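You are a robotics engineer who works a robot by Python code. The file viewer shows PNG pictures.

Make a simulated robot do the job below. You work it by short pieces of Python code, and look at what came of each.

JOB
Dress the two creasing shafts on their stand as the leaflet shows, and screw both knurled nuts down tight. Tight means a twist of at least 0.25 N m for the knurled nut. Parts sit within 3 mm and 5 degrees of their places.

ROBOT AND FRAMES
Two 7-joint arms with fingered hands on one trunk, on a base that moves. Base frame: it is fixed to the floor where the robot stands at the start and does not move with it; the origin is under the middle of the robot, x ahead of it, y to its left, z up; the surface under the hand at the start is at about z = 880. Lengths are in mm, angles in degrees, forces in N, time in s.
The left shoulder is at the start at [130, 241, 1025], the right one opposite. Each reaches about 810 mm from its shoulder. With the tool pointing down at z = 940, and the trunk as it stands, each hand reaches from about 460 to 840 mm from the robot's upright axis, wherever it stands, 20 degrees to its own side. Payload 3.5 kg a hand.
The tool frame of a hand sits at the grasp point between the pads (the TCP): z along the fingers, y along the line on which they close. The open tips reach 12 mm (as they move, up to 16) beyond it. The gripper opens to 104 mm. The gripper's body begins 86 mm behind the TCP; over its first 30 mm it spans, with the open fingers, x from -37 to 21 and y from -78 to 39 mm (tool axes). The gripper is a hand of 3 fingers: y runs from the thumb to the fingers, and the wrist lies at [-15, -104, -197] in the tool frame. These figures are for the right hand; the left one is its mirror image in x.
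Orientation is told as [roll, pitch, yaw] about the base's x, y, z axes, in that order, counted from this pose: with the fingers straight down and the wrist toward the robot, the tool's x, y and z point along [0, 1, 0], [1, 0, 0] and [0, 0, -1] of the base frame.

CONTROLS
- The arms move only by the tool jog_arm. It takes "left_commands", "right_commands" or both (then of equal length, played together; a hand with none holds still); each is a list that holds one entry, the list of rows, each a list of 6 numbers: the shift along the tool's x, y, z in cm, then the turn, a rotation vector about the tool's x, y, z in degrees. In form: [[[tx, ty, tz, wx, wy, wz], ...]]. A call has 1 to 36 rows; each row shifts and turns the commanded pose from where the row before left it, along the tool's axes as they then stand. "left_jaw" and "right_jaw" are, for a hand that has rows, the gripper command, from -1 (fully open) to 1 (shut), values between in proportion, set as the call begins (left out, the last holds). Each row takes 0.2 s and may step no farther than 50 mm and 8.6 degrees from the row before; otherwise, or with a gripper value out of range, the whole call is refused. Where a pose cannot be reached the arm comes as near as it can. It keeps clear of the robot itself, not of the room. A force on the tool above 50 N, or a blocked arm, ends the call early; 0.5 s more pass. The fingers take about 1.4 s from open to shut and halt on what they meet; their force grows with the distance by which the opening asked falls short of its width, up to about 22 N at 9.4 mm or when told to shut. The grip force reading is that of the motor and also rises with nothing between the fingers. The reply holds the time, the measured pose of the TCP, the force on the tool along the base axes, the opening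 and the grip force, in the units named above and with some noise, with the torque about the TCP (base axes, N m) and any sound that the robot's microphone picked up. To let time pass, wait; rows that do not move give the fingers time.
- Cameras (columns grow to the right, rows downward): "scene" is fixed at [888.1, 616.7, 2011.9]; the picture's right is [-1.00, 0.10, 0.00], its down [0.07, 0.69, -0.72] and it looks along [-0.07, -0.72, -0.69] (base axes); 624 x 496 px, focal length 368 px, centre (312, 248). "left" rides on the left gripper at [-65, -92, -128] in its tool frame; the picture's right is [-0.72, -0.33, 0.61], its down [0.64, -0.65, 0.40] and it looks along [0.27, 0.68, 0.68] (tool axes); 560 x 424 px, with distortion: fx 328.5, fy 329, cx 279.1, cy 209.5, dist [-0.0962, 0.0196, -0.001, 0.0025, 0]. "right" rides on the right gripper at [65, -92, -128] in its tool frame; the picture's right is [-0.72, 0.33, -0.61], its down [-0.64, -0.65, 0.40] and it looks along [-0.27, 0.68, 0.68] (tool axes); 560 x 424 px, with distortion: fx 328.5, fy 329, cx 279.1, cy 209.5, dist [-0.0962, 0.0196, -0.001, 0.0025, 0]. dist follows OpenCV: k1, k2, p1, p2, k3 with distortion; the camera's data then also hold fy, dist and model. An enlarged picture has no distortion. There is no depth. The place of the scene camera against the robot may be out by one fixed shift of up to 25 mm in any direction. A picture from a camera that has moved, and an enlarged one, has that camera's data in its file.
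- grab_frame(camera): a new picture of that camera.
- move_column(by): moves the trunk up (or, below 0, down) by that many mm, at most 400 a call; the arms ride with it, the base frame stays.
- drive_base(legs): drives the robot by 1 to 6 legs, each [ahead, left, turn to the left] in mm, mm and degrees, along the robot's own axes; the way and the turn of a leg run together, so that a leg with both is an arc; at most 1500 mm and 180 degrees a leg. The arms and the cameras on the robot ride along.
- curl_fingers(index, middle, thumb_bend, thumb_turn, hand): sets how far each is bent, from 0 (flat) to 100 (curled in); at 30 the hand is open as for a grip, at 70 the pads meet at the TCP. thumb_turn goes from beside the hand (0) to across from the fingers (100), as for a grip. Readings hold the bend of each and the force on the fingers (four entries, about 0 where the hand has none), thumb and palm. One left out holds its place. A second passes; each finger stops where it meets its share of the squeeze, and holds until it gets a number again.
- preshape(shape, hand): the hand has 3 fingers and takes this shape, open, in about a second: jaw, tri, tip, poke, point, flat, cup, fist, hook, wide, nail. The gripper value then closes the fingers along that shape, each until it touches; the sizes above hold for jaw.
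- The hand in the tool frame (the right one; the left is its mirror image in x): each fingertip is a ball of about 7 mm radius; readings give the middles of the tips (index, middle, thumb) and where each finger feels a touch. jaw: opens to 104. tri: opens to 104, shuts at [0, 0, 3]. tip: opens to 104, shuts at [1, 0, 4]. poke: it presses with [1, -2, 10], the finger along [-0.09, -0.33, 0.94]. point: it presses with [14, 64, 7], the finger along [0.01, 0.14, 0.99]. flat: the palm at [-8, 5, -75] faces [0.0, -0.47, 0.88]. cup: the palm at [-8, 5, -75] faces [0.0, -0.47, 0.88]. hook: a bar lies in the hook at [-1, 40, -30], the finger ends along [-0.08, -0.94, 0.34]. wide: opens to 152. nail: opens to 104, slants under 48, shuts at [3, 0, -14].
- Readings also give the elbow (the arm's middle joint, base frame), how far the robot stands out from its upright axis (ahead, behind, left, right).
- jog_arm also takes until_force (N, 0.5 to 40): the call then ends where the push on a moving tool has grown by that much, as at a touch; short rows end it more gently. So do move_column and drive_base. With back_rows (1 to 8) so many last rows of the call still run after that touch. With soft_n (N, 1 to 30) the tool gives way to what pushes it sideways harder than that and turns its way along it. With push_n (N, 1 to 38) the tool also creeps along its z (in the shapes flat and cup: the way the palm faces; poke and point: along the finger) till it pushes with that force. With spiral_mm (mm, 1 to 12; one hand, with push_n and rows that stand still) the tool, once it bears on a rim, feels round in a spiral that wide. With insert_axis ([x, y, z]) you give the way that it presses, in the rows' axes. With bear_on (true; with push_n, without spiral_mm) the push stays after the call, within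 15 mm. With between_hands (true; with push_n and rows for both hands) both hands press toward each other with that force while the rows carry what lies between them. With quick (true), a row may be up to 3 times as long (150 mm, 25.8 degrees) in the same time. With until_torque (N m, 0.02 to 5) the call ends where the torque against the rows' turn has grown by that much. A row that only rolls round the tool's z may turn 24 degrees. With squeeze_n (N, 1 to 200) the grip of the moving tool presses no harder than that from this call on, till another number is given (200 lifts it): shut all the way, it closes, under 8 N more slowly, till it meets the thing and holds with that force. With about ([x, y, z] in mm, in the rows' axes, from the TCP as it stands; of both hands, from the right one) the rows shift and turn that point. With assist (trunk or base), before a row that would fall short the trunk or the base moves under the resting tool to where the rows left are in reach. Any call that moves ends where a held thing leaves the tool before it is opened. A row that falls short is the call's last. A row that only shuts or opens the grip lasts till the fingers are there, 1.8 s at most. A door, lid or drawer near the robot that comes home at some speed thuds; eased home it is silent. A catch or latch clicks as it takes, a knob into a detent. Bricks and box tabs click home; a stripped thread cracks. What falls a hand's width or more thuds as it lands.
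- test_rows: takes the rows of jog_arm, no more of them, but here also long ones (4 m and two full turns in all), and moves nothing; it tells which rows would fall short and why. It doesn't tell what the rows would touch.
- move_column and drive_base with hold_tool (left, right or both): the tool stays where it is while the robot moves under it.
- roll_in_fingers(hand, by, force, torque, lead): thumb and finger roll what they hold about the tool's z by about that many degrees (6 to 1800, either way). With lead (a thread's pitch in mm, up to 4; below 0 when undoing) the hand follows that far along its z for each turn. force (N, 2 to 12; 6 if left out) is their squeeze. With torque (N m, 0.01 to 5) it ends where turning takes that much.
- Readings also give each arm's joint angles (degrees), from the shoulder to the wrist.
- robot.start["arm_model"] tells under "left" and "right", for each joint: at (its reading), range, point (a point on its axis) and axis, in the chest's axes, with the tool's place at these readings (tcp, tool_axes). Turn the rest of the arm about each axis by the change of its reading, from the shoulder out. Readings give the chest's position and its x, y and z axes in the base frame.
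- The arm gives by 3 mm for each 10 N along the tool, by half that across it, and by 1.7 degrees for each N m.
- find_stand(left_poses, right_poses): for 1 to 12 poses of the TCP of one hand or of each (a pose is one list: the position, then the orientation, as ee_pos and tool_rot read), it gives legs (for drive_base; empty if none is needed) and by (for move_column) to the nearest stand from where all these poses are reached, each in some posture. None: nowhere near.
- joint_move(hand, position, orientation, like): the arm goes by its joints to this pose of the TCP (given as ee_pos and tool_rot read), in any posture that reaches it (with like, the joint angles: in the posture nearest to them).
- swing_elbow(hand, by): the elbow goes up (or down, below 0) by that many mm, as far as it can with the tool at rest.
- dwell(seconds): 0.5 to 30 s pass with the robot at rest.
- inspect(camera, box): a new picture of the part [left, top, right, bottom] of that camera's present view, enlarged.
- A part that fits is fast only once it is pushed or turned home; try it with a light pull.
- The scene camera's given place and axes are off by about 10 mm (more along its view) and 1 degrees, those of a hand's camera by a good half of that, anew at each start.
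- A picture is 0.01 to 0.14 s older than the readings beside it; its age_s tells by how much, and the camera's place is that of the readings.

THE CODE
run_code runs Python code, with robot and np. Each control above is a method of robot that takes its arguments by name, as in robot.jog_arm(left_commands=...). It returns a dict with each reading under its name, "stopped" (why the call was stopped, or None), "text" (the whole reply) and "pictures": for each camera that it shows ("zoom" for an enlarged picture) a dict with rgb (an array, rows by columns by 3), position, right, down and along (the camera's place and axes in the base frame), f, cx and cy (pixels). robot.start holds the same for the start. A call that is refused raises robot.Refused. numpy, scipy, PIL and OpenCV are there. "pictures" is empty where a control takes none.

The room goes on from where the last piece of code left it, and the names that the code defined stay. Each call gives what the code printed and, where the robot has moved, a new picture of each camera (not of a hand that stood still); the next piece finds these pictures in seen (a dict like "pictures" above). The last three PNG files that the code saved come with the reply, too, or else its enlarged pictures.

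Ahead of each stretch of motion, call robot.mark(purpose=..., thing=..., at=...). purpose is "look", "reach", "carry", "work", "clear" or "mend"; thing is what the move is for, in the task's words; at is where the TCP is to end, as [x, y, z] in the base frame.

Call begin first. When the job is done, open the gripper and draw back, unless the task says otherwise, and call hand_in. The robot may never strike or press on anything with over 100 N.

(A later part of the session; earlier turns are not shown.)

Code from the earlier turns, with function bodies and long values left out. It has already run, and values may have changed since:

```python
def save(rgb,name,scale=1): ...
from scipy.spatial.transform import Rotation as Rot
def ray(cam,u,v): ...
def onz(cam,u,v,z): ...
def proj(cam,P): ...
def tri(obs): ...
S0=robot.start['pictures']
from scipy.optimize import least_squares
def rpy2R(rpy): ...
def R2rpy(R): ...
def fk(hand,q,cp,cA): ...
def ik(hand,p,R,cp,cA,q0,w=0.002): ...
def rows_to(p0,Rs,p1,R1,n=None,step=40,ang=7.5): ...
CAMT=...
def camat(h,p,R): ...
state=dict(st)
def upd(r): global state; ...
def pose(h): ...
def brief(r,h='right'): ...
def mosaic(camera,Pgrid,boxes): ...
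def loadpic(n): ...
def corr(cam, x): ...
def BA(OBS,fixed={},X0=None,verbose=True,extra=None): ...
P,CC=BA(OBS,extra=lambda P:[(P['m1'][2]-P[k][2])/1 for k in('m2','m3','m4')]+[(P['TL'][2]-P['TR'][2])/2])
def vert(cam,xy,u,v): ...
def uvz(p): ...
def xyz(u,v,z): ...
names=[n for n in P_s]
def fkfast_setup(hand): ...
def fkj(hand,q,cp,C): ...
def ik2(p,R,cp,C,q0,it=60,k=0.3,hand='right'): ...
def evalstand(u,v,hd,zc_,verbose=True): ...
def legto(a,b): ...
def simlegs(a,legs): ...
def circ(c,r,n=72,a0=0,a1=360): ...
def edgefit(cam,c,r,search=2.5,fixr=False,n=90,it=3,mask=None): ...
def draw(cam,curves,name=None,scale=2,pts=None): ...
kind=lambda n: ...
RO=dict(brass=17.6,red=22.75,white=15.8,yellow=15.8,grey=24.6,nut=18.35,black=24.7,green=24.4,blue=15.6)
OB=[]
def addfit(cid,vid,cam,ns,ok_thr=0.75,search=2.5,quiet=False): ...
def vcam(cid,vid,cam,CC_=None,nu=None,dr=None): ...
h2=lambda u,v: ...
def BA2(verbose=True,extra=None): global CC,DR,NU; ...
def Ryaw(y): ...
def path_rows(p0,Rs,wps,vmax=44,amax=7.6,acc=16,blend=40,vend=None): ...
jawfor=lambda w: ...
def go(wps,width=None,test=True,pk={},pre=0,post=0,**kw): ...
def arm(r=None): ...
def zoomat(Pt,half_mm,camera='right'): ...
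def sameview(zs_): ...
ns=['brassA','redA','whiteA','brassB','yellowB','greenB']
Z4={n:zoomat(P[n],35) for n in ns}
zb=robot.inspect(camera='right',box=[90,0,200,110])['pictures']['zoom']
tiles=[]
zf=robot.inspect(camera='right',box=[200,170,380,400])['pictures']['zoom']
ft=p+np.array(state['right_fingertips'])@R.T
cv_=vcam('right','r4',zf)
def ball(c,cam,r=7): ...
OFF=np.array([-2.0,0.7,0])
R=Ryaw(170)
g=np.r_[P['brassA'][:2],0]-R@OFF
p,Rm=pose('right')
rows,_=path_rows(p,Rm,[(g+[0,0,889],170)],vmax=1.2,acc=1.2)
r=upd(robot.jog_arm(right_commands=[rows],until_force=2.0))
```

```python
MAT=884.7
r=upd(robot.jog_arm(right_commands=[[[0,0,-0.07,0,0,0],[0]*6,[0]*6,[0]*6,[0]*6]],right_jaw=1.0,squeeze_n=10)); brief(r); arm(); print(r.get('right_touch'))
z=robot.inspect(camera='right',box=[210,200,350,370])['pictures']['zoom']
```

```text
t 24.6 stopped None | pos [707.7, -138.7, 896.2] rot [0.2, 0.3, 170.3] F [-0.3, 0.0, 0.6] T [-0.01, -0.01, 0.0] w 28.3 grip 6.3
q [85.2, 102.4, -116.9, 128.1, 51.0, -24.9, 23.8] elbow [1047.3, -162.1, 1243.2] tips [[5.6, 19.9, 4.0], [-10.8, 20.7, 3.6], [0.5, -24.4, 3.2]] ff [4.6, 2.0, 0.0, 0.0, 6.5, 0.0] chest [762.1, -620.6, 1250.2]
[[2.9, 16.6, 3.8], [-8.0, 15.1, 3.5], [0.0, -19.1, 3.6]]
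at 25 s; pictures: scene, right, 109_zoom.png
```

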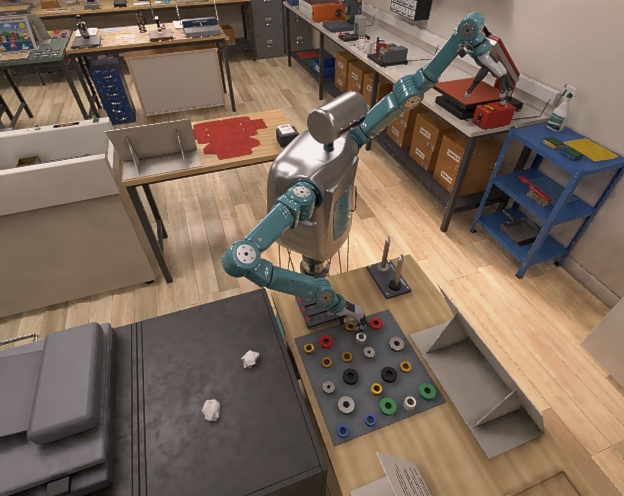

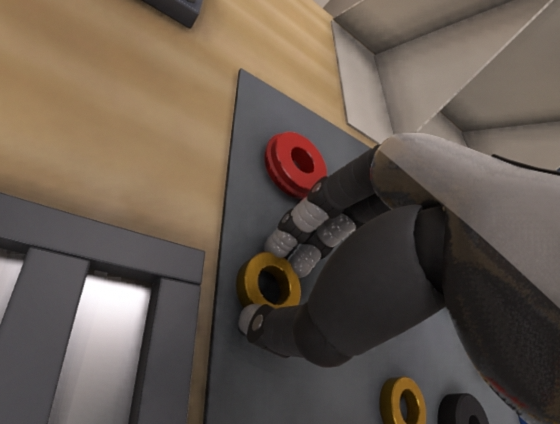

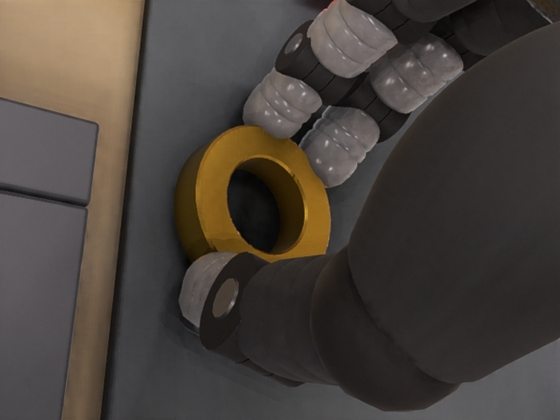

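```python
HT=dict(brass=10,red=14,green=14,black=16,grey=16,white=30,yellow=20,blue=12,nut=17)
F_=np.diag([1,-1,-1.])   # tool frame flipped so that 'up' is +z for the circle fitter
def toolcam(z):
    c=corr(dict(z,position=CAMT['right']['p'],right=CAMT['right']['right'],down=CAMT['right']['down'],along=CAMT['right']['along']),CC['right'])
    for k in('position','right','down','along'): c[k]=F_@c[k]
    return c
def inhand(k,ztop,c0=(-1,0),show=None):
    z=robot.inspect(camera='right',box=[195,190,365,360])['pictures']['zoom']; c=toolcam(z)
    ri=6.3 if k=='nut' else 10.4
    a,_,e1,f1=edgefit(c,F_@np.r_[c0,ztop],ri,search=3,fixr=True,it=4)
    b,rb,e2,f2=edgefit(c,a,RO[k],search=1.5,fixr=False)
    a2,ra,_,_=edgefit(c,a,ri,search=1.0,fixr=False)
    print('in hand: bore',F_@a,'r %.2f q %.2f'%(ra,f1),'rim',F_@b,'r %.2f q %.2f'%(rb,f2))
    if show: draw(c,[circ(a,ri,30)[0],circ(a,RO[k],40)[0]],show,2)
    return F_@a,f1,z
def touchcentre(k):
    t=state.get('right_touch'); 
    T=np.array([x for x in t if not isinstance(x,str) and x is not None],float)
    if len(T)<3: return None
    s=least_squares(lambda x:np.linalg.norm(T[:,:2]-x[:2],axis=1)-x[2],[0,0,RO[k]]); return s.x
print(touchcentre('brass'))
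ztop=896.2-(MAT+9.7)
ih,q_,_=inhand('brass',ztop)
SH={k:P[k].copy() for k in('upper','lower')}
YS=dict(upper=195,lower=205)
p,Rm=pose('right')
R=Ryaw(YS['upper']); h=SH['upper']-R@np.r_[ih[:2],0]
robot.mark(purpose='carry',thing='brass spacer onto the UPPER shaft',at=[float(x) for x in h+[0,0,-60]])
r=go([(p+[0,0,70],170,30),(np.r_[0.55*p[:2]+0.45*h[:2],1128],183,80),(h+[0,0,58],YS['upper'])]); arm(); print(r.get('right_touch'))
ih,q_,zi=inhand('brass',ztop,ih[:2],show='ih.png')
zt=zoomat(SH['upper'],25); draw(vcam('right','n',zt),[circ(SH['upper'],5,20)[0],circ(SH['upper']-[0,0,20],10,30)[0]],'tip.png',2);
```

```text
[-0.2 -1.1 18. ]
in hand: bore [-0.1 -1.3  1.8] r 10.43 q 0.94 rim [-0.1 -1.4  1.8] r 18.04 q 0.74
t 27.3 stopped None | pos [507.6, -303.7, 1125.3] rot [-0.1, 0.2, -165.3] F [0.3, -0.4, -0.6] T [0.0, 0.04, 0.0] w 28.7 grip 9.8
q [99.8, 58.3, -78.8, 128.6, 84.0, -67.5, 29.0] elbow [825.3, -102.0, 1266.4] tips [[7.5, 19.1, 3.6], [-10.8, 20.7, 3.6], [0.5, -24.4, 3.2]] ff [6.4, 3.3, 0.0, 0.0, 9.1, 0.0] chest [761.6, -620.5, 1250.4]
[[3.9, 15.3, 4.1], [-8.1, 15.1, 3.9], [0.4, -18.3, 3.2]]
in hand: bore [-0.2 -0.9  1.8] r 10.36 q 0.94 rim [-0.  -0.9  1.8] r 17.82 q 0.66
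at 27 s; pictures: scene, right, ih.png, tip.png
```

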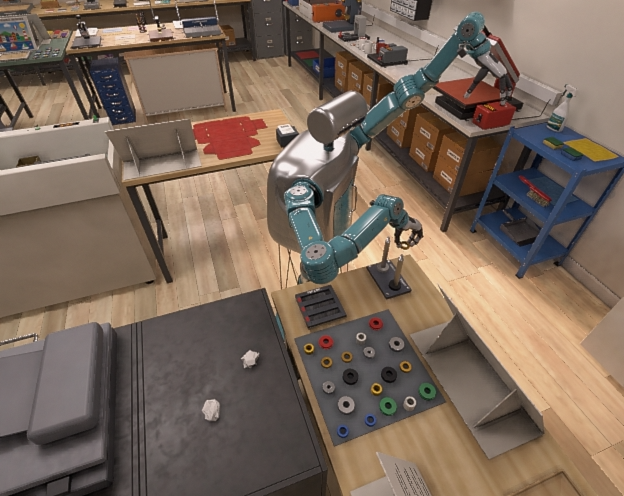

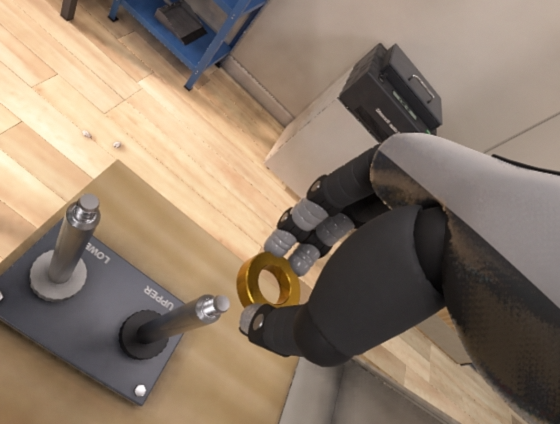

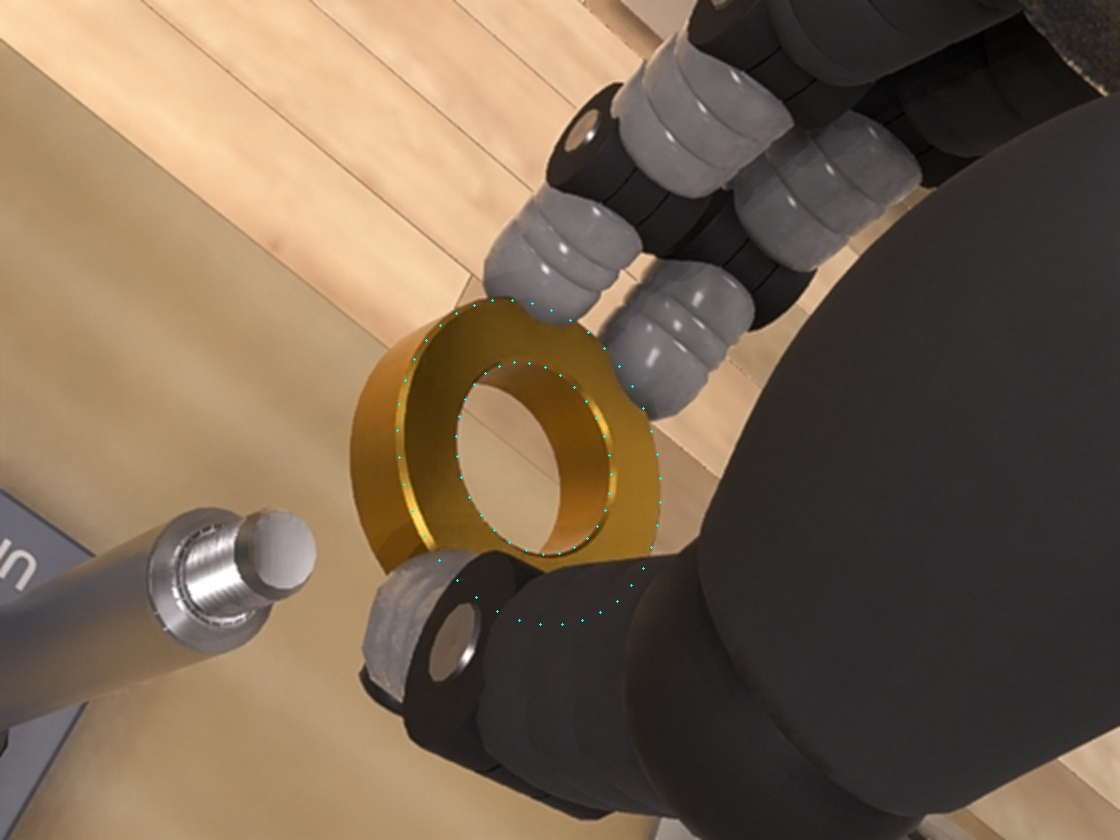

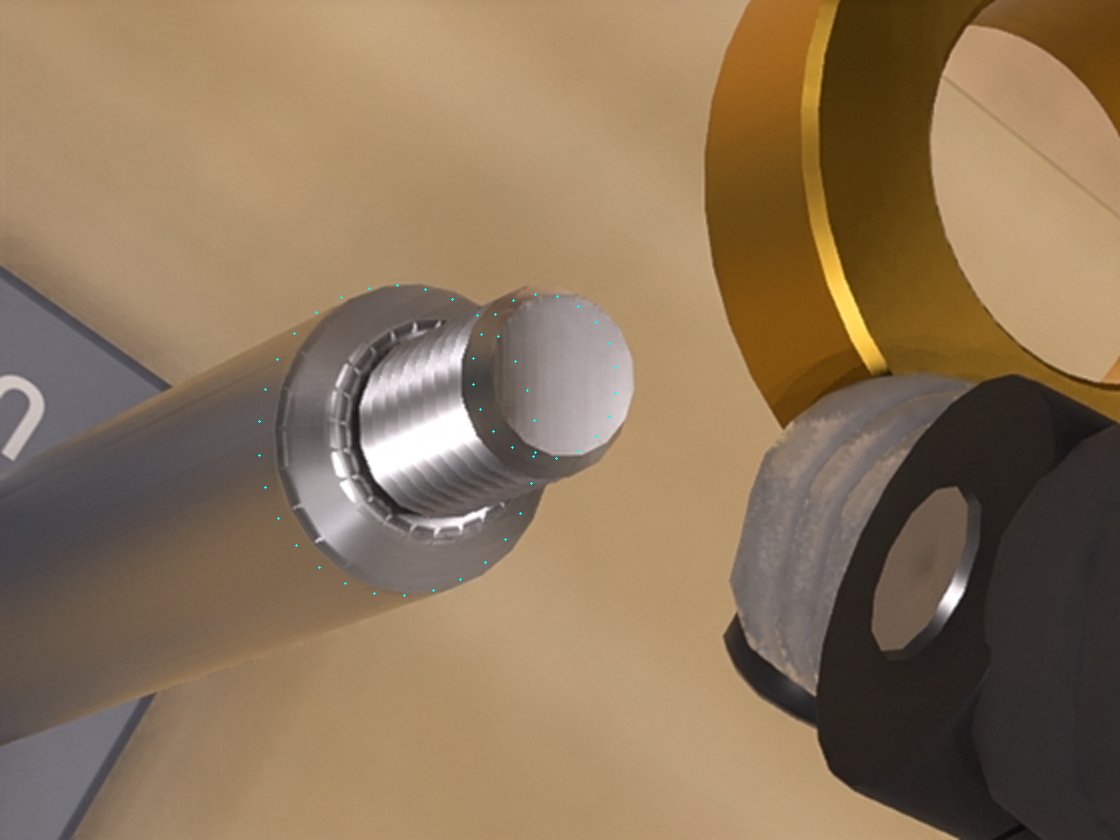

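```python
OB.append(('right','r5',zt,'upper',h2(564,374),1.5))
zt2=zoomat(SH['lower'],25); zt3=zoomat(P['bolt2'],25)
c2=vcam('right','r5',zt2)
a,rr,_,q2=edgefit(c2,SH['lower'],4.8,search=1.8,fixr=True); print(a,q2)
im1=draw(c2,[circ(a,4.8,20)[0]],scale=1); c3=vcam('right','r5',zt3); im2=draw(c3,[P['bolt2'][None]],scale=1)
save(np.hstack([im1,im2]),'t.png',1.5); print(proj(c2,a)*1.5,proj(c3,P['bolt2'])*1.5+[840,0])
```

```text
[ 534.5 -399.2 1069.3] 0.9888888888888889
[[429.2 287.1]] [[1253.1  288.9]]
at 27 s; pictures: t.png
```

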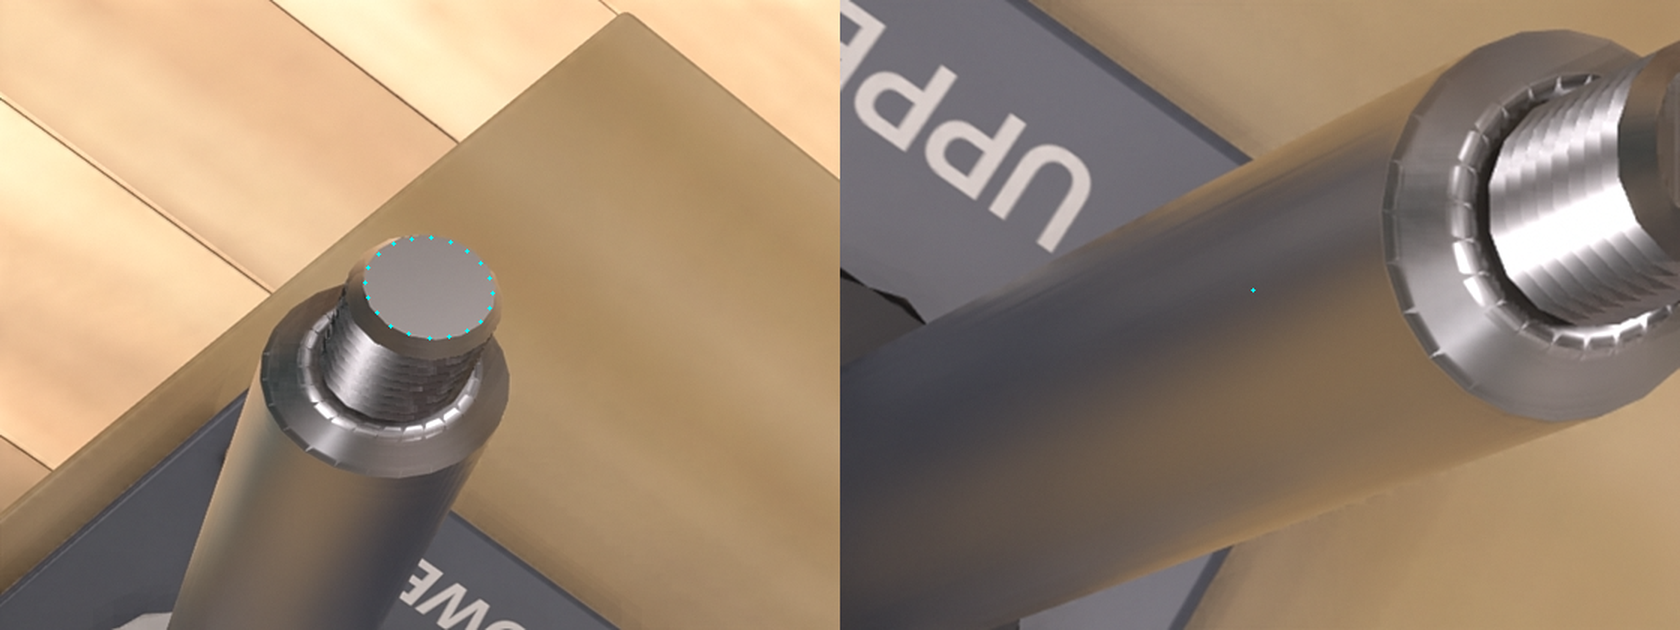

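```python
OB.append(('right','r5',zt2,'lower',proj(c2,a)[0],1.2))
zprior=lambda D:[(D['brassA'][2]-(MAT+9.8))/0.5]
BA2(extra=zprior)
SH={k:P[k].copy() for k in('upper','lower')}
R=Ryaw(YS['upper']); h=SH['upper']-R@np.r_[ih[:2],0]
r=go([(h+[0,0,17],YS['upper'])],pk=dict(acc=10,vend=6,vmax=20))
p,Rm=pose('right'); err=(p+Rm@np.r_[ih[:2],7]-SH['upper'])[:2]; print('err',err)
if np.linalg.norm(err)<3:
    r=go([(h+[0,0,2],YS['upper'])],pk=dict(acc=5,vmax=5),until_force=5)
    p,Rm=pose('right'); err=(p+Rm@np.r_[ih[:2],7]-SH['upper'])[:2]; print('err',err)
z=robot.inspect(camera='right',box=[195,190,365,360])
```

```text
rms 0.3 []
{'scene': array([-24.47,  -7.78,  22.32,  -0.35,  -0.44,  -0.19]), 'right': array([ 2.17, -2.24, -2.6 ,  0.09, -0.62,  0.25]), 'left': array([-0.12,  1.7 ,  6.99, -0.03,  0.27,  0.23])} DR [ 1.63  0.31 -0.03] sd right [0.98 1.09 1.09 0.12 0.11 0.14]
{'pre_r2': array([ 0.03,  0.07, -0.08, -0.03,  0.03, -0.01]), 'r3': array([ 0.01,  0.15, -0.06, -0.04,  0.01, -0.04]), 'r4': array([-0.02, -0.16,  0.15,  0.02, -0.04,  0.06]), 'r5': array([-0.22,  0.05,  0.03, -0.01, -0.03,  0.01])}
blackA [618.1  52.9 900.2]; blackB [742.   48.3 900.2]; blueA [706.1 185.8 896.7]; blueB [790.7 209.3 896.7]; bolt1 [ 545.7 -265.1  901.3]; bolt2 [ 460.4 -287.4  901.3]; bolt3 [ 499.4 -436.2  901.2]; bolt4 [ 584.5 -414.   901.3]; brassA [ 708.4 -138.1  894.5]; brassB [741.8 -22.2 894.5]; brassC [811.5  -8.7 894.5]; brassD [557.1  29.9 894.5]; greenA [513.7 117.4 898.8]; greenB [645.2 151.6 898.8]; greyA [566.3 -52.2 900.3]; greyB [770.  137.5 900.3]; lower [ 535.  -399.2 1070. ]; nutA [666.1 -28.3 901.7]; nutB [815.4  79.1 901.7]; redA [ 618.3 -141.4  898.6]; redB [804.7 -83.5 898.5]; upper [ 509.7 -302.2 1070. ]; whiteA [685.  -79.8 914.7]; whiteB [580.4 152.7 914.7]; yellowA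 [865.5 -59.9 904.7]; yellowB [669.3  98.9 904.7]
sd [1.3 1.2 0.9] [1.3 1.  0.5]
t 28.5 stopped None | pos [510.3, -302.9, 1088.9] rot [-0.3, -0.2, -165.4] F [0.2, -0.6, -1.2] T [0.03, 0.01, 0.0] w 28.1 grip 10.2
err [ 1.4 -0.2]
t 29.8 stopped None | pos [507.4, -302.1, 1072.9] rot [0.2, 0.1, -164.9] F [0.2, 0.5, -1.0] T [0.0, -0.02, 0.02] w 28.1 grip 10.6
err [-1.5  0.6]
at 30 s; pictures: scene, right, 123_zoom.png
```

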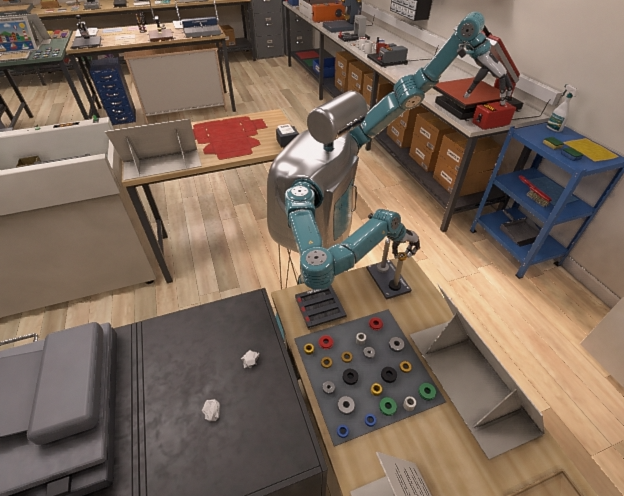

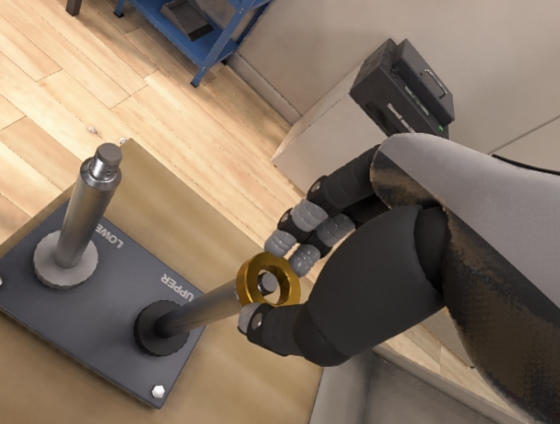

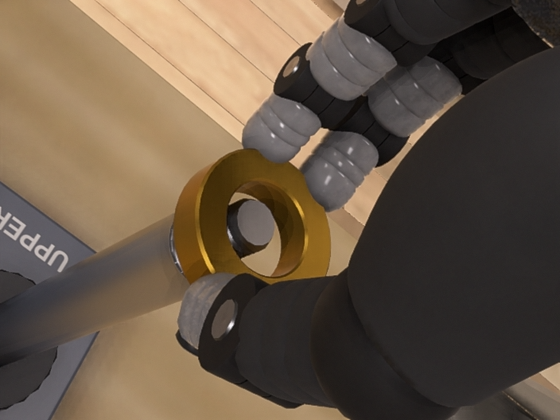

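```python
CMD=[np.array([507.9,-302.4,1071.7]),rpy2R([0.17,0.1,-164.85])]
def sync(g=0.3):
    p,R=pose('right'); CMD[0]=CMD[0]+g*(p-CMD[0]); CMD[1]=CMD[1]@Rot.from_rotvec(g*Rot.from_matrix(CMD[1].T@R).as_rotvec()).as_matrix()
def go(wps,width=None,test=True,pk={},pre=0,post=0,g=0.3,**kw):
    p0,Rs=CMD[0].copy(),CMD[1].copy(); rows,poses=path_rows(p0,Rs,wps,**pk); rows=[[0.]*6]*pre+rows+[[0.]*6]*post
    if test:
        t=robot.test_rows(right_commands=[rows])['text']
        if 'every row' not in t: print('NOT MOVED',t); raise RuntimeError('out of reach')
    if width is not None: kw['right_jaw']=jawfor(width)
    r=upd(robot.jog_arm(right_commands=[rows],**kw)); state['right_touch']=r.get('right_touch'); brief(r)
    pm,Rm=pose('right')
    if r['stopped'] or 'push_n' in kw or 'soft_n' in kw:
        pl=np.array([p0]+[a for a,_ in poses]); best=None
        for i in range(len(pl)-1):
            d=pl[i+1]-pl[i]; t=np.clip((pm-pl[i])@d/(d@d+1e-9),0,1); c=pl[i]+t*d
            if best is None or np.linalg.norm(c-pm)<best[0]: best=(np.linalg.norm(c-pm),c,poses[i][1])
        CMD[0],CMD[1]=best[1],best[2]
        sync(1.0 if('push_n' in kw or 'soft_n' in kw or best[0]>3.5) else g)
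    else:
        CMD[0],CMD[1]=poses[-1][0].copy(),poses[-1][1].copy(); sync(1.0 if np.linalg.norm(pm-CMD[0])>5 else g)
    for key in('sound','sounds'):
        for ln in r['text'].split('\n'):
            if ln.lower().startswith(key) : print(ln)
    return r
KNOWN=('time_s','left_','right_','trunk travel','robot x','stands out','chest','right joints','left joints')
def extra(r): 
    for ln in r['text'].split('\n'):
        if not ln.startswith(KNOWN): print('  >>',ln)
r=go([(h+[0,0,-10],YS['upper'],5),(h+[0,0,-60],YS['upper'])],pk=dict(acc=3,vmax=5),until_force=6); extra(r); arm(); print(state['right_touch'])
p,Rm=pose('right'); print('err',(p+Rm@np.r_[ih[:2],7]-SH['upper'])[:2])
z=robot.inspect(camera='right',box=[195,150,420,360])
z=robot.inspect(camera='scene',box=[365,205,435,295])
```

```text
t 33.0 stopped None | pos [509.2, -303.5, 1010.4] rot [0.1, -0.4, -164.7] F [0.1, -3.7, -0.3] T [-0.03, 0.01, -0.01] w 27.8 grip 10.0
q [85.1, 59.9, -87.5, 130.1, 63.7, -55.1, 31.2] elbow [837.9, -101.0, 1220.4] tips [[5.4, 20.2, 4.0], [-10.0, 19.5, 3.8], [0.8, -22.6, 2.0]] ff [7.3, 3.9, 0.1, 0.0, 9.3, 0.0] chest [761.8, -620.9, 1250.5]
[[4.5, 15.7, 4.3], [-8.1, 15.9, 4.5], [1.5, -17.4, 2.5]]
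err [ 0.3 -0.8]
at 33 s; pictures: scene, right, 127_zoom.png, 128_zoom.png
```

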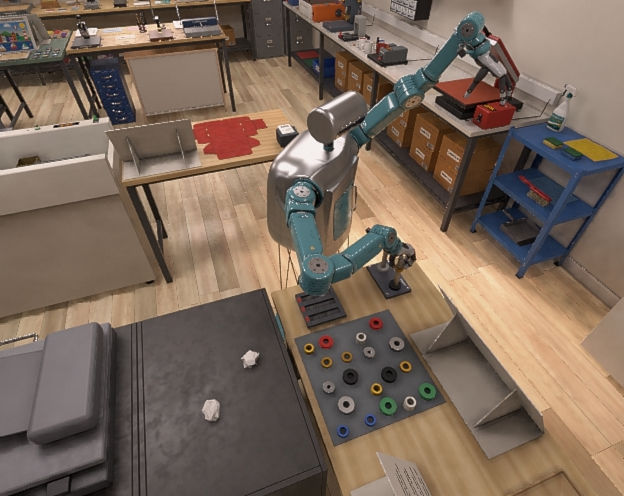

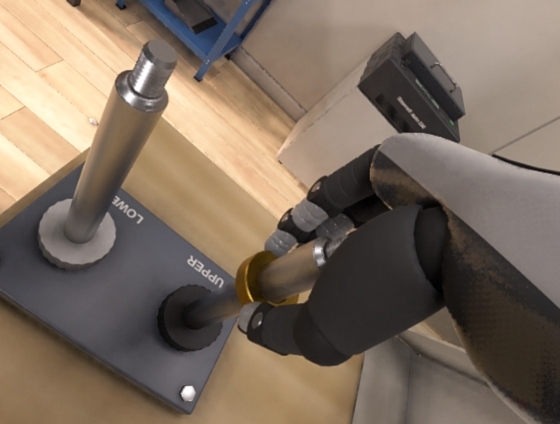

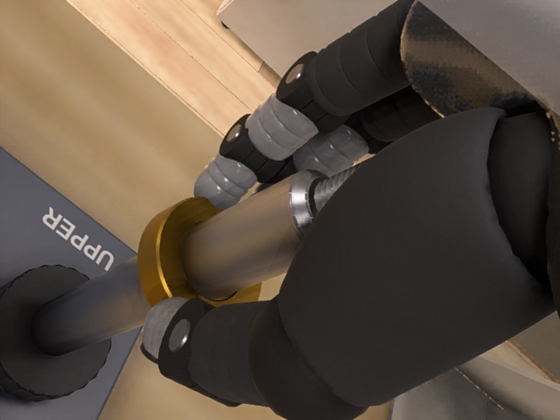

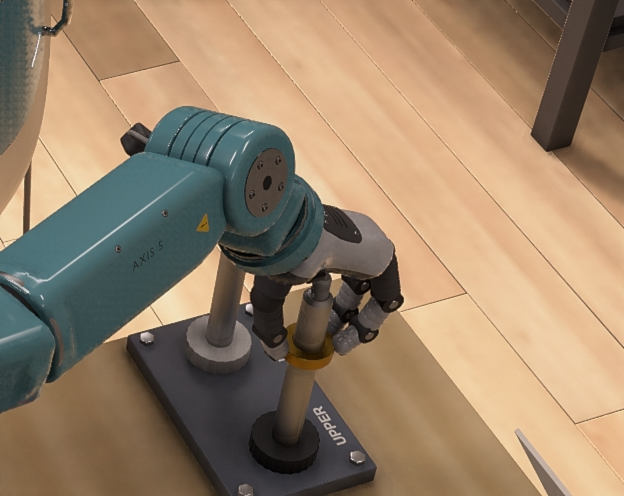

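```python
r=go([(h+[0,-0.5,-69],YS['upper'])],pk=dict(acc=3,vmax=3),until_force=4); extra(r); arm(); print(state['right_touch'])
def release(width,n=3):
    r=upd(robot.jog_arm(right_commands=[[[0.]*6]*n],right_jaw=jawfor(width))); brief(r); extra(r); sync(0.3); return r
robot.mark(purpose='clear',thing='brass spacer',at=[float(x) for x in h+[0,0,40]])
r=release(56)
z=robot.inspect(camera='right',box=[130,230,330,380])
```

```text
t 34.2 stopped None | pos [509.9, -304.8, 1000.9] rot [-0.4, -0.2, -164.9] F [1.3, -1.5, 0.3] T [0.01, -0.02, 0.03] w 27.8 grip 9.6
q [83.9, 59.5, -88.0, 130.1, 61.4, -54.9, 32.0] elbow [835.0, -100.8, 1213.4] tips [[5.4, 20.2, 4.0], [-10.0, 19.5, 3.8], [0.8, -22.6, 2.0]] ff [6.9, 4.3, 0.1, 0.0, 9.4, 0.0] chest [761.7, -620.7, 1250.5]
[[3.9, 16.5, 3.9], [-7.4, 16.7, 3.7], [0.6, -18.4, 3.0]]
t 36.0 stopped None | pos [509.9, -304.6, 1001.1] rot [-0.3, -0.2, -164.8] F [-0.2, 0.0, 0.1] T [0.0, 0.04, 0.02] w 54.1 grip 0.0
at 36 s; pictures: scene, right, 133_zoom.png
```

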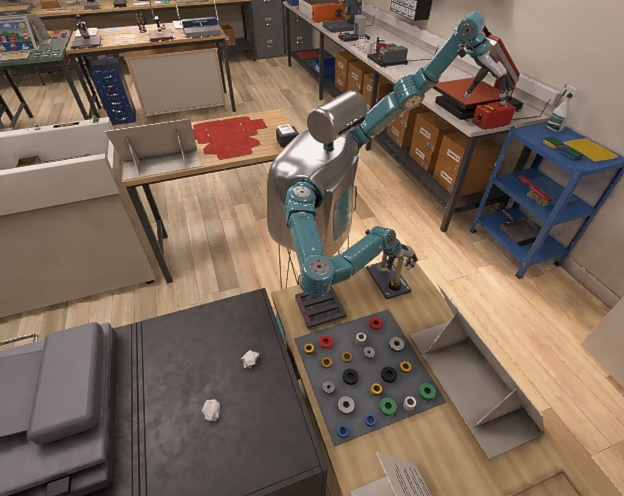

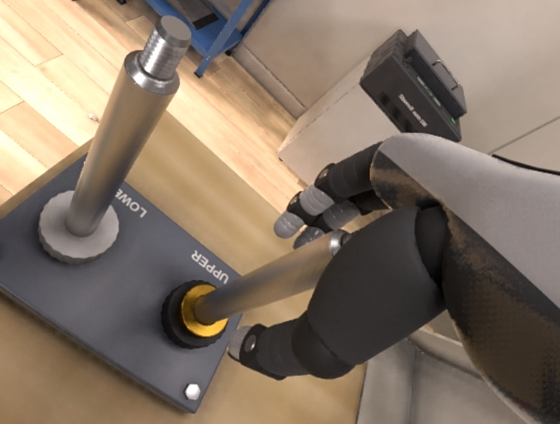

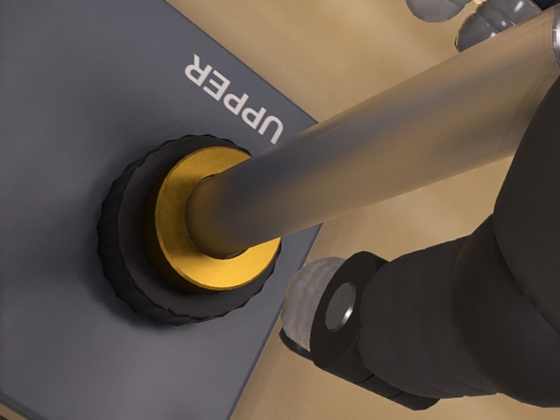

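```python
zt2=zoomat(SH['lower'],20); c2=vcam('right','n',zt2); a,rr,_,q2=edgefit(c2,SH['lower'],4.8,search=2,fixr=True); print('lower seen',a,q2,SH['lower'])
for zz in (920,922,924):
    zt3=zoomat(np.r_[SH['upper'][:2],zz],30); c3=vcam('right','n',zt3); a,rr,_,q2=edgefit(c3,np.r_[SH['upper'][:2],zz],17.6,search=2.5,fixr=True); print('ring seen',a,q2,SH['upper'])
draw(c3,[circ(a,17.6,40)[0]],'t.png',1.5)
# grasp yaw planning
OD=dict(brass=36,red=50,green=50,black=50,grey=50,white=32,yellow=32,blue=32,nut=38)
seq=[('brassA','upper'),('brassB','lower'),('blackA','upper'),('greyA','lower'),('whiteA','upper'),('whiteB','lower'),('redA','upper'),('greenB','lower'),('blueA','upper'),('blueB','lower'),
     ('greenA','upper'),('redB','lower'),('yellowB','upper'),('yellowA','lower'),('blackB','upper'),('greyB','lower'),('brassD','upper'),('brassC','lower'),('nutA','upper'),('nutB','lower')]
cpos=np.array(state['chest position']);Cm=np.array(state['chest axes']).T; Ssh=cpos+Cm@[20,-240.5,0]
TLp,TRp=P.get('TL',np.array([360.4,302.3,1147])),P.get('TR',np.array([465,-103.2,1146.4]))
def fingerclear(n,yaw,left,w):
    R=Ryaw(yaw); g=P[n]-R@np.array([-1.2,0,0]); best=99
    for x,y,rad in[(6.4,w/2+7,9),(-10.9,w/2+7,9),(0,-w/2-8,11)]:
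        for m in left:
            if m==n: continue
            ex=0 if HT[kind(m)]<18 else 5
            c=g+R@[x,y+np.sign(y)*ex,0]; best=min(best,np.linalg.norm((c-P[m])[:2])-rad-OD[kind(m)]/2)
    return best
def leafdist(p):
    u,v,z=uvz(p); a=np.array([275,886.]);b=np.array([426,1147.]); t=np.clip((np.array([u,z])-a)@(b-a)/((b-a)@(b-a)),0,1)
    return np.hypot(np.linalg.norm(np.array([u,z])-a-t*(b-a)),max(0,-220-v))
left=[n for n in names if n!='brassA']
for n,s in seq[1:]:
    d=P[n]-Ssh; az=np.degrees(np.arctan2(d[1],d[0])); out=[]
    for dy in(-15,0,15,30,45,60):
        R=Ryaw(az+dy); pp=np.r_[P[n][:2],897]
        q,e,Ps=ik2(pp,R,cpos,Cm,[80,80,-90,80,60,-40,20],k=0.02)
        cam=pp+R@CAMT['right']['p']
        out.append('%4.0f: c%3.0f e%2.0f q4 %3.0f L%3.0f'%(az+dy,fingerclear(n,az+dy,left,OD[kind(n)]+16),e,q[3],min(leafdist(Ps[5])-50,leafdist(cam)-30,leafdist(pp+R@[0,60,-60])-25)))
    print('%8s d%4.0f'%(n,np.linalg.norm(d[:2])),' |'.join(out)); left.remove(n)
```

```text
lower seen [ 536.5 -398.8 1070. ] 0.7 [ 535.  -399.2 1070. ]
ring seen [ 508.4 -302.5  920. ] 0.6111111111111112 [ 509.7 -302.2 1070. ]
ring seen [ 509.2 -302.8  922. ] 0.7333333333333333 [ 509.7 -302.2 1070. ]
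ring seen [ 510. -303.  924.] 0.8777777777777778 [ 509.7 -302.2 1070. ]
  brassB d 399   93: c  4 e 0 q4 122 L214 | 108: c  2 e 0 q4 122 L238 | 123: c  5 e 0 q4 120 L265 | 138: c 11 e 0 q4 116 L289 | 153: c 17 e 0 q4 110 L279 | 168: c 14 e 0 q4 104 L271
  blackA d 517  103: c 27 e 0 q4  93 L131 | 118: c 23 e 0 q4  93 L154 | 133: c 25 e 0 q4  91 L178 | 148: c 17 e 0 q4  85 L195 | 163: c  7 e 0 q4  78 L186 | 178: c -0 e 0 q4  69 L181
   greyA d 459  115: c 15 e 0 q4 108 L106 | 130: c 19 e 0 q4 108 L131 | 145: c 28 e 0 q4 106 L130 | 160: c 38 e 0 q4 101 L121 | 175: c 36 e 0 q4  95 L115 | 190: c 32 e 0 q4  88 L112
  whiteA d 368  104: c -4 e 0 q4 128 L195 | 119: c -5 e 0 q4 128 L222 | 134: c -5 e 0 q4 126 L232 | 149: c -1 e 0 q4 122 L221 | 164: c  7 e 0 q4 117 L213 | 179: c 15 e 0 q4 111 L208
  whiteB d 623  102: c 31 e 0 q4  55 L120 | 117: c 22 e 0 q4  55 L142 | 132: c 14 e 0 q4  50 L166 | 147: c  6 e 0 q4  39 L186 | 162: c  0 e 5 q4  14 L177 | 177: c -3 e33 q4   2 L171
    redA d 358  118: c 66 e 0 q4 130 L176 | 133: c 75 e 0 q4 130 L164 | 148: c 86 e 0 q4 128 L155 | 163: c 96 e 0 q4 124 L149 | 178: c 86 e 0 q4 119 L148 | 193: c 75 e 0 q4 113 L152
  greenB d 595   97: c -6 e 0 q4  68 L167 | 112: c-14 e 0 q4  67 L187 | 127: c-12 e 0 q4  64 L211 | 142: c -1 e 0 q4  56 L237 | 157: c 11 e 0 q4  43 L234 | 172: c 19 e 3 q4  16 L227
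   blueA d 608   90: c 31 e 0 q4  62 L218 | 105: c 23 e 0 q4  62 L237 | 120: c 17 e 0 q4  58 L260 | 135: c 13 e 0 q4  49 L287 | 150: c 12 e 0 q4  32 L296 | 165: c 15 e19 q4   4 L288
   blueB d 615   82: c  7 e 0 q4  59 L289 |  97: c 10 e 0 q4  59 L306 | 112: c 16 e 0 q4  54 L328 | 127: c 24 e 0 q4  45 L354 | 142: c 32 e 0 q4  23 L378 | 157: c 40 e26 q4   7 L368
  greenA d 626  109: c 28 e 0 q4  53 L 66 | 124: c 28 e 0 q4  53 L 89 | 139: c 32 e 0 q4  48 L115 | 154: c 40 e 0 q4  37 L118 | 169: c 50 e10 q4  17 L110 | 184: c 60 e37 q4   2 L106
    redB d 324   86: c  9 e 0 q4 137 L267 | 101: c  7 e 0 q4 137 L293 | 116: c 11 e 0 q4 135 L320 | 131: c 19 e 0 q4 131 L334 | 146: c 29 e 0 q4 126 L323 | 161: c 17 e 0 q4 120 L315
 yellowB d 537   96: c 37 e 0 q4  87 L175 | 111: c 30 e 0 q4  87 L195 | 126: c 24 e 0 q4  84 L219 | 141: c 21 e 0 q4  79 L245 | 156: c 21 e 0 q4  71 L243 | 171: c 25 e 0 q4  60 L236
 yellowA d 342   75: c 31 e 0 q4 133 L303 |  90: c 24 e 0 q4 133 L325 | 105: c 18 e 0 q4 131 L351 | 120: c 16 e 0 q4 128 L379 | 135: c 17 e 0 q4 123 L387 | 150: c 15 e 0 q4 117 L377
  blackB d 466   90: c 19 e 0 q4 107 L218 | 105: c 22 e 0 q4 106 L237 | 120: c 25 e 0 q4 104 L262 | 135: c 20 e 0 q4 100 L289 | 150: c 21 e 0 q4  93 L296 | 165: c 24 e 0 q4  86 L288
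   greyB d 548   85: c 23 e 0 q4  84 L256 | 100: c 13 e 0 q4  84 L274 | 115: c  6 e 0 q4  81 L297 | 130: c  3 e 0 q4  76 L323 | 145: c  6 e 0 q4  67 L343 | 160: c 14 e 0 q4  55 L334
  brassD d 530  110: c 72 e 0 q4  90 L 85 | 125: c 65 e 0 q4  89 L109 | 140: c 61 e 0 q4  87 L134 | 155: c 60 e 0 q4  81 L134 | 170: c 61 e 0 q4  74 L127 | 185: c 66 e 0 q4  64 L123
  brassC d 397   83: c 27 e 0 q4 122 L262 |  98: c 26 e 0 q4 122 L284 | 113: c 26 e 0 q4 120 L310 | 128: c 30 e 0 q4 116 L337 | 143: c 37 e 0 q4 111 L347 | 158: c 45 e 0 q4 104 L338
    nutA d 423  103: c 99 e 0 q4 117 L164 | 118: c 99 e 0 q4 117 L190 | 133: c 99 e 0 q4 114 L216 | 148: c 99 e 0 q4 110 L217 | 163: c 99 e 0 q4 105 L209 | 178: c 99 e 0 q4  98 L203
    nutB d 483   81: c 99 e 0 q4 102 L279 |  96: c 99 e 0 q4 102 L296 | 111: c 99 e 0 q4 100 L318 | 126: c 99 e 0 q4  95 L344 | 141: c 99 e 0 q4  89 L371 | 156: c 99 e 0 q4  80 L361
at 36 s; pictures: t.png
```

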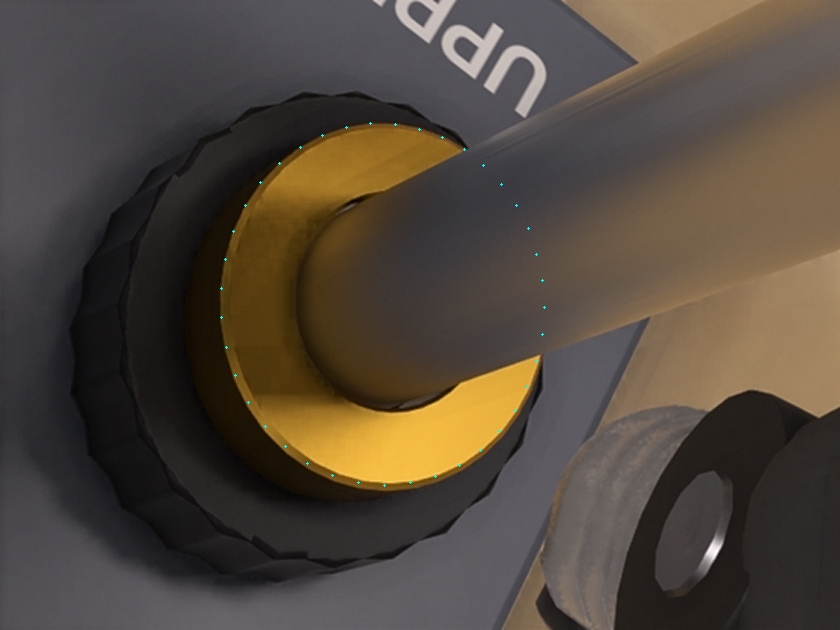

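```python
SH['upper']=np.array([510.2,-303.1,1070.3]); SH['lower']=np.array([535.3,-399.7,1070.3])
GZ=dict(brass=896.6,blue=897.0,red=896.3,green=896.4,black=897.6,grey=897.6,yellow=901.0,white=908.0,nut=899.0)
SQ=dict(brass=10,blue=10,red=13,green=13,black=14,grey=16,yellow=10,white=11,nut=10)
TOP=dict(upper=923.5,lower=913.5); DONE=[('brassA','upper')]
HS=[((6,35,3),8),((-11,35,3),8),((0,-37,3),9),((-2,50,-40),22),((0,-45,-45),22),((-8,-20,-110),45),((65,-92,-128),35),((-15,-104,-197),55)]
def clearance(poses,ring=None):
    best=(999,)
    for p,R in poses:
        sp=[(p+R@np.array(c,float),r_) for c,r_ in HS]
        for s in SH:
            if np.linalg.norm((p-SH[s])[:2])<6: continue
            ss=sp+([(p+R@np.array([ring[0]*np.cos(a),ring[0]*np.sin(a),ring[1]]),0) for a in np.arange(0,6.3,.5)]+[(p+R@[0,0,ring[1]],0)] if ring else [])
            for c,r_ in ss:
                d=np.hypot(max(0,np.linalg.norm((c-SH[s])[:2])-(25 if c[2]-r_<TOP[s] else 10)),max(0,c[2]-SH[s][2]))-r_
                if d<best[0]: best=(round(d,1),s,p.round())
        for c,r_ in sp:
            d=leafdist(c)-r_
            if d<best[0]: best=(round(d,1),'leaflet',p.round())
    return best
def densify(poses):
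    out=[]
    for (a,Ra),(b,Rb) in zip(poses[:-1],poses[1:]): out+=[(a+(b-a)*t,Ra) for t in(0,.25,.5,.75)]
    return out+[poses[-1]]
def yaw_of(R): return R2rpy(R)[2]%360
HELD={}
def reach(n,yaw,extra_w=18,dz=0,off=(-1.0,-0.5),width=None):
    k=kind(n); R=Ryaw(yaw); g=np.r_[P[n][:2],GZ[k]+dz]-R@np.r_[off,0]; p=CMD[0]; y0=yaw_of(CMD[1])
    d=(g-p)[:2]; L=np.linalg.norm(d); mid=p[:2]+d*min(0.6,max(0.45,190/L))
    wps=[(np.r_[p[:2],max(1112,p[2]+25)],y0,20),(np.r_[mid,1108],y0+(yaw-y0)*0.55,110),(g+[0,0,85],yaw,55),(g,yaw)]
    pk=dict(acc=14,vend=6)
    c=clearance(densify(path_rows(CMD[0],CMD[1],wps,**pk)[1])); print('clearance',c); assert c[0]>8
    robot.mark(purpose='reach',thing=NAME[k],at=[float(x) for x in g])
    r=go(wps,width=OD[k]+extra_w if width is None else width,pk=pk); extra(r); arm()
    z=zoomat(P[n],32); cc=vcam('right','n',z); a,_,_,q=edgefit(cc,P[n],6.3 if k=='nut' else 10.4,search=3,fixr=True)
    pm,Rm=pose('right'); t=Rm.T@(a-pm); print('seen',a-P[n],'q %.2f'%q,'in tool',t)
    return t,q
def grip(n):
    k=kind(n)
    r=upd(robot.jog_arm(right_commands=[[[0.]*6]*2],right_jaw=1.0,squeeze_n=SQ[k])); state['right_touch']=r.get('right_touch'); brief(r); extra(r); print(r['right_finger forces'],r['right_fingertips'],r.get('right_touch')); sync(0.2)
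    zt=r['right_ee_pos'][2]-P[n][2]
    ih,q,_=inhand(k,zt)
    HELD.update(n=n,k=k,ztop=zt,zbot=r['right_ee_pos'][2]-MAT,ih=ih,q=q)
NAME=dict(brass='brass spacer',blue='blue spacer',red='red creasing wheel',green='green grooved wheel',black='black roller',grey='grey roller',yellow='yellow spacer',white='white spacer',nut='knurled nut')
t,q=reach('brassB',158)
if np.linalg.norm(t[:2]-[-1,-0.5])<3.5: grip('brassB')
```

```text
clearance (np.float64(21.5), 'upper', array([ 516., -296., 1097.]))
t 39.9 stopped None | pos [741.6, -23.3, 896.9] rot [0.0, 0.1, 158.3] F [0.7, 0.7, 0.4] T [0.03, 0.0, 0.02] w 53.9 grip 0.1
q [82.0, 102.5, -110.3, 108.1, 82.5, -20.5, -1.3] elbow [1048.7, -163.4, 1249.4] tips [[6.3, 34.6, 3.9], [-11.4, 34.4, 3.4], [0.7, -34.9, 3.3]] ff [0.0, 0.5, 0.0, 0.0, 0.0, 0.0] chest [761.3, -620.8, 1249.0]
seen [-2.5  0.8  0. ] q 0.84 in tool [-1.   2.8  2.4]
t 42.0 stopped None | pos [741.5, -23.5, 897.2] rot [0.0, 0.1, 158.3] F [0.6, -0.3, -1.2] T [0.01, 0.03, 0.02] w 28.8 grip 7.9
[4.6, 2.5, 0.0, 0.0, 7.1, 0.0] [[5.9, 21.1, 4.0], [-10.8, 19.3, 4.5], [-0.2, -25.1, 2.8]] [[6.0, 16.4, 4.0], [-9.4, 13.6, 4.3], [0.5, -18.0, 2.4]]
in hand: bore [ 1.4 -0.2  2.7] r 10.50 q 0.90 rim [ 1.4 -0.1  2.7] r 18.12 q 0.76
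at 42 s; pictures: scene, right, 141_zoom.png, 143_zoom.png
```

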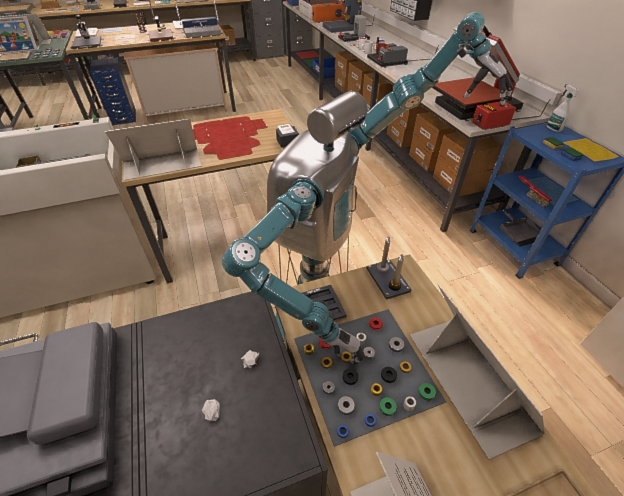

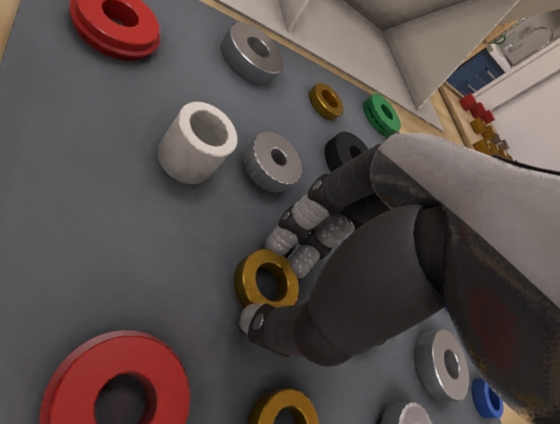

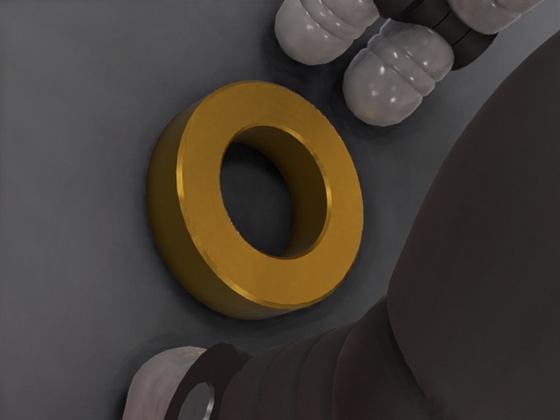

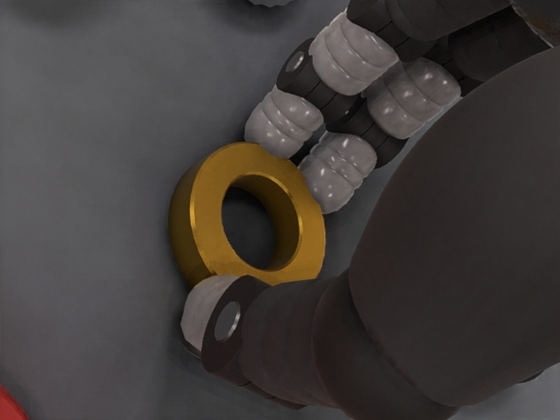

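```python
def carry(s,above=8,yaw=None):
    k=HELD['k']; yaw=YS[s] if yaw is None else yaw; R=Ryaw(yaw); ih=HELD['ih']; p=CMD[0]; y0=yaw_of(CMD[1])
    h=SH[s]-R@np.r_[ih[:2],0]+[0,0,HELD['zbot']+above]
    d=(h-p)[:2]; L=np.linalg.norm(d); zc_=max(h[2]+22,SH[s][2]+HELD['zbot']+32)
    du=np.linalg.norm((SH['upper']-p)[:2]); mid=p[:2]+d/L*max(20,min(du-130,0.5*L))
    wps=[(p+[0,0,75],y0,35),(np.r_[mid,zc_],y0+(yaw-y0)*0.45,70),(np.r_[h[:2],zc_],yaw,18),(h,yaw)]
    pk=dict(acc=12,vend=7)
    c=clearance(densify(path_rows(CMD[0],CMD[1],wps,**pk)[1]),ring=(OD[k]/2,HELD['zbot'])); print('clearance',c); assert c[0]>7
    robot.mark(purpose='carry',thing=NAME[k]+' onto the '+s.upper()+' shaft',at=[float(h[0]),float(h[1]),float(max(1001,TOP[s]+HELD['zbot']))])
    r=go(wps,pk=pk); extra(r); print(r['right_finger forces'],r.get('right_touch'),r['right_elbow'])
    ih2,q,z=inhand(k,HELD['ztop'],ih[:2]); HELD['ih0']=ih
    if q>0.55: HELD['ih']=ih2
    HELD['q']=q
    pm,Rm=pose('right'); print('ring - shaft',(pm+Rm@np.r_[HELD['ih'][:2],HELD['zbot']]-SH[s]))
carry('lower',above=42)
zt2=zoomat(SH['lower'],22); c2=vcam('right','n',zt2); a,rr,_,q2=edgefit(c2,SH['lower'],4.8,search=2,fixr=True); print('lower seen',a,q2,SH['lower'])
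draw(c2,[circ(a,4.8,20)[0]],'t.png',1.5);
```

```text
clearance (np.float64(61.4), 'lower', array([ 539., -391., 1144.]))
t 46.0 stopped None | pos [533.7, -398.3, 1124.2] rot [0.0, -0.1, -155.1] F [-1.4, 0.4, -0.5] T [0.02, 0.01, 0.03] w 28.2 grip 10.1
[5.6, 3.1, 0.0, 0.0, 8.7, 0.1] [[4.9, 17.6, 3.8], [-9.4, 14.2, 4.6], [0.6, -18.1, 2.6]] [777.5, -112.5, 1269.8]
in hand: bore [1.4 0.1 2.7] r 10.63 q 0.87 rim [ 1.2 -0.1  2.7] r 18.47 q 0.76
ring - shaft [-1.1  0.  41.4]
lower seen [ 535.8 -399.8 1070.3] 0.6 [ 535.3 -399.7 1070.3]
at 46 s; pictures: scene, right, t.png
```

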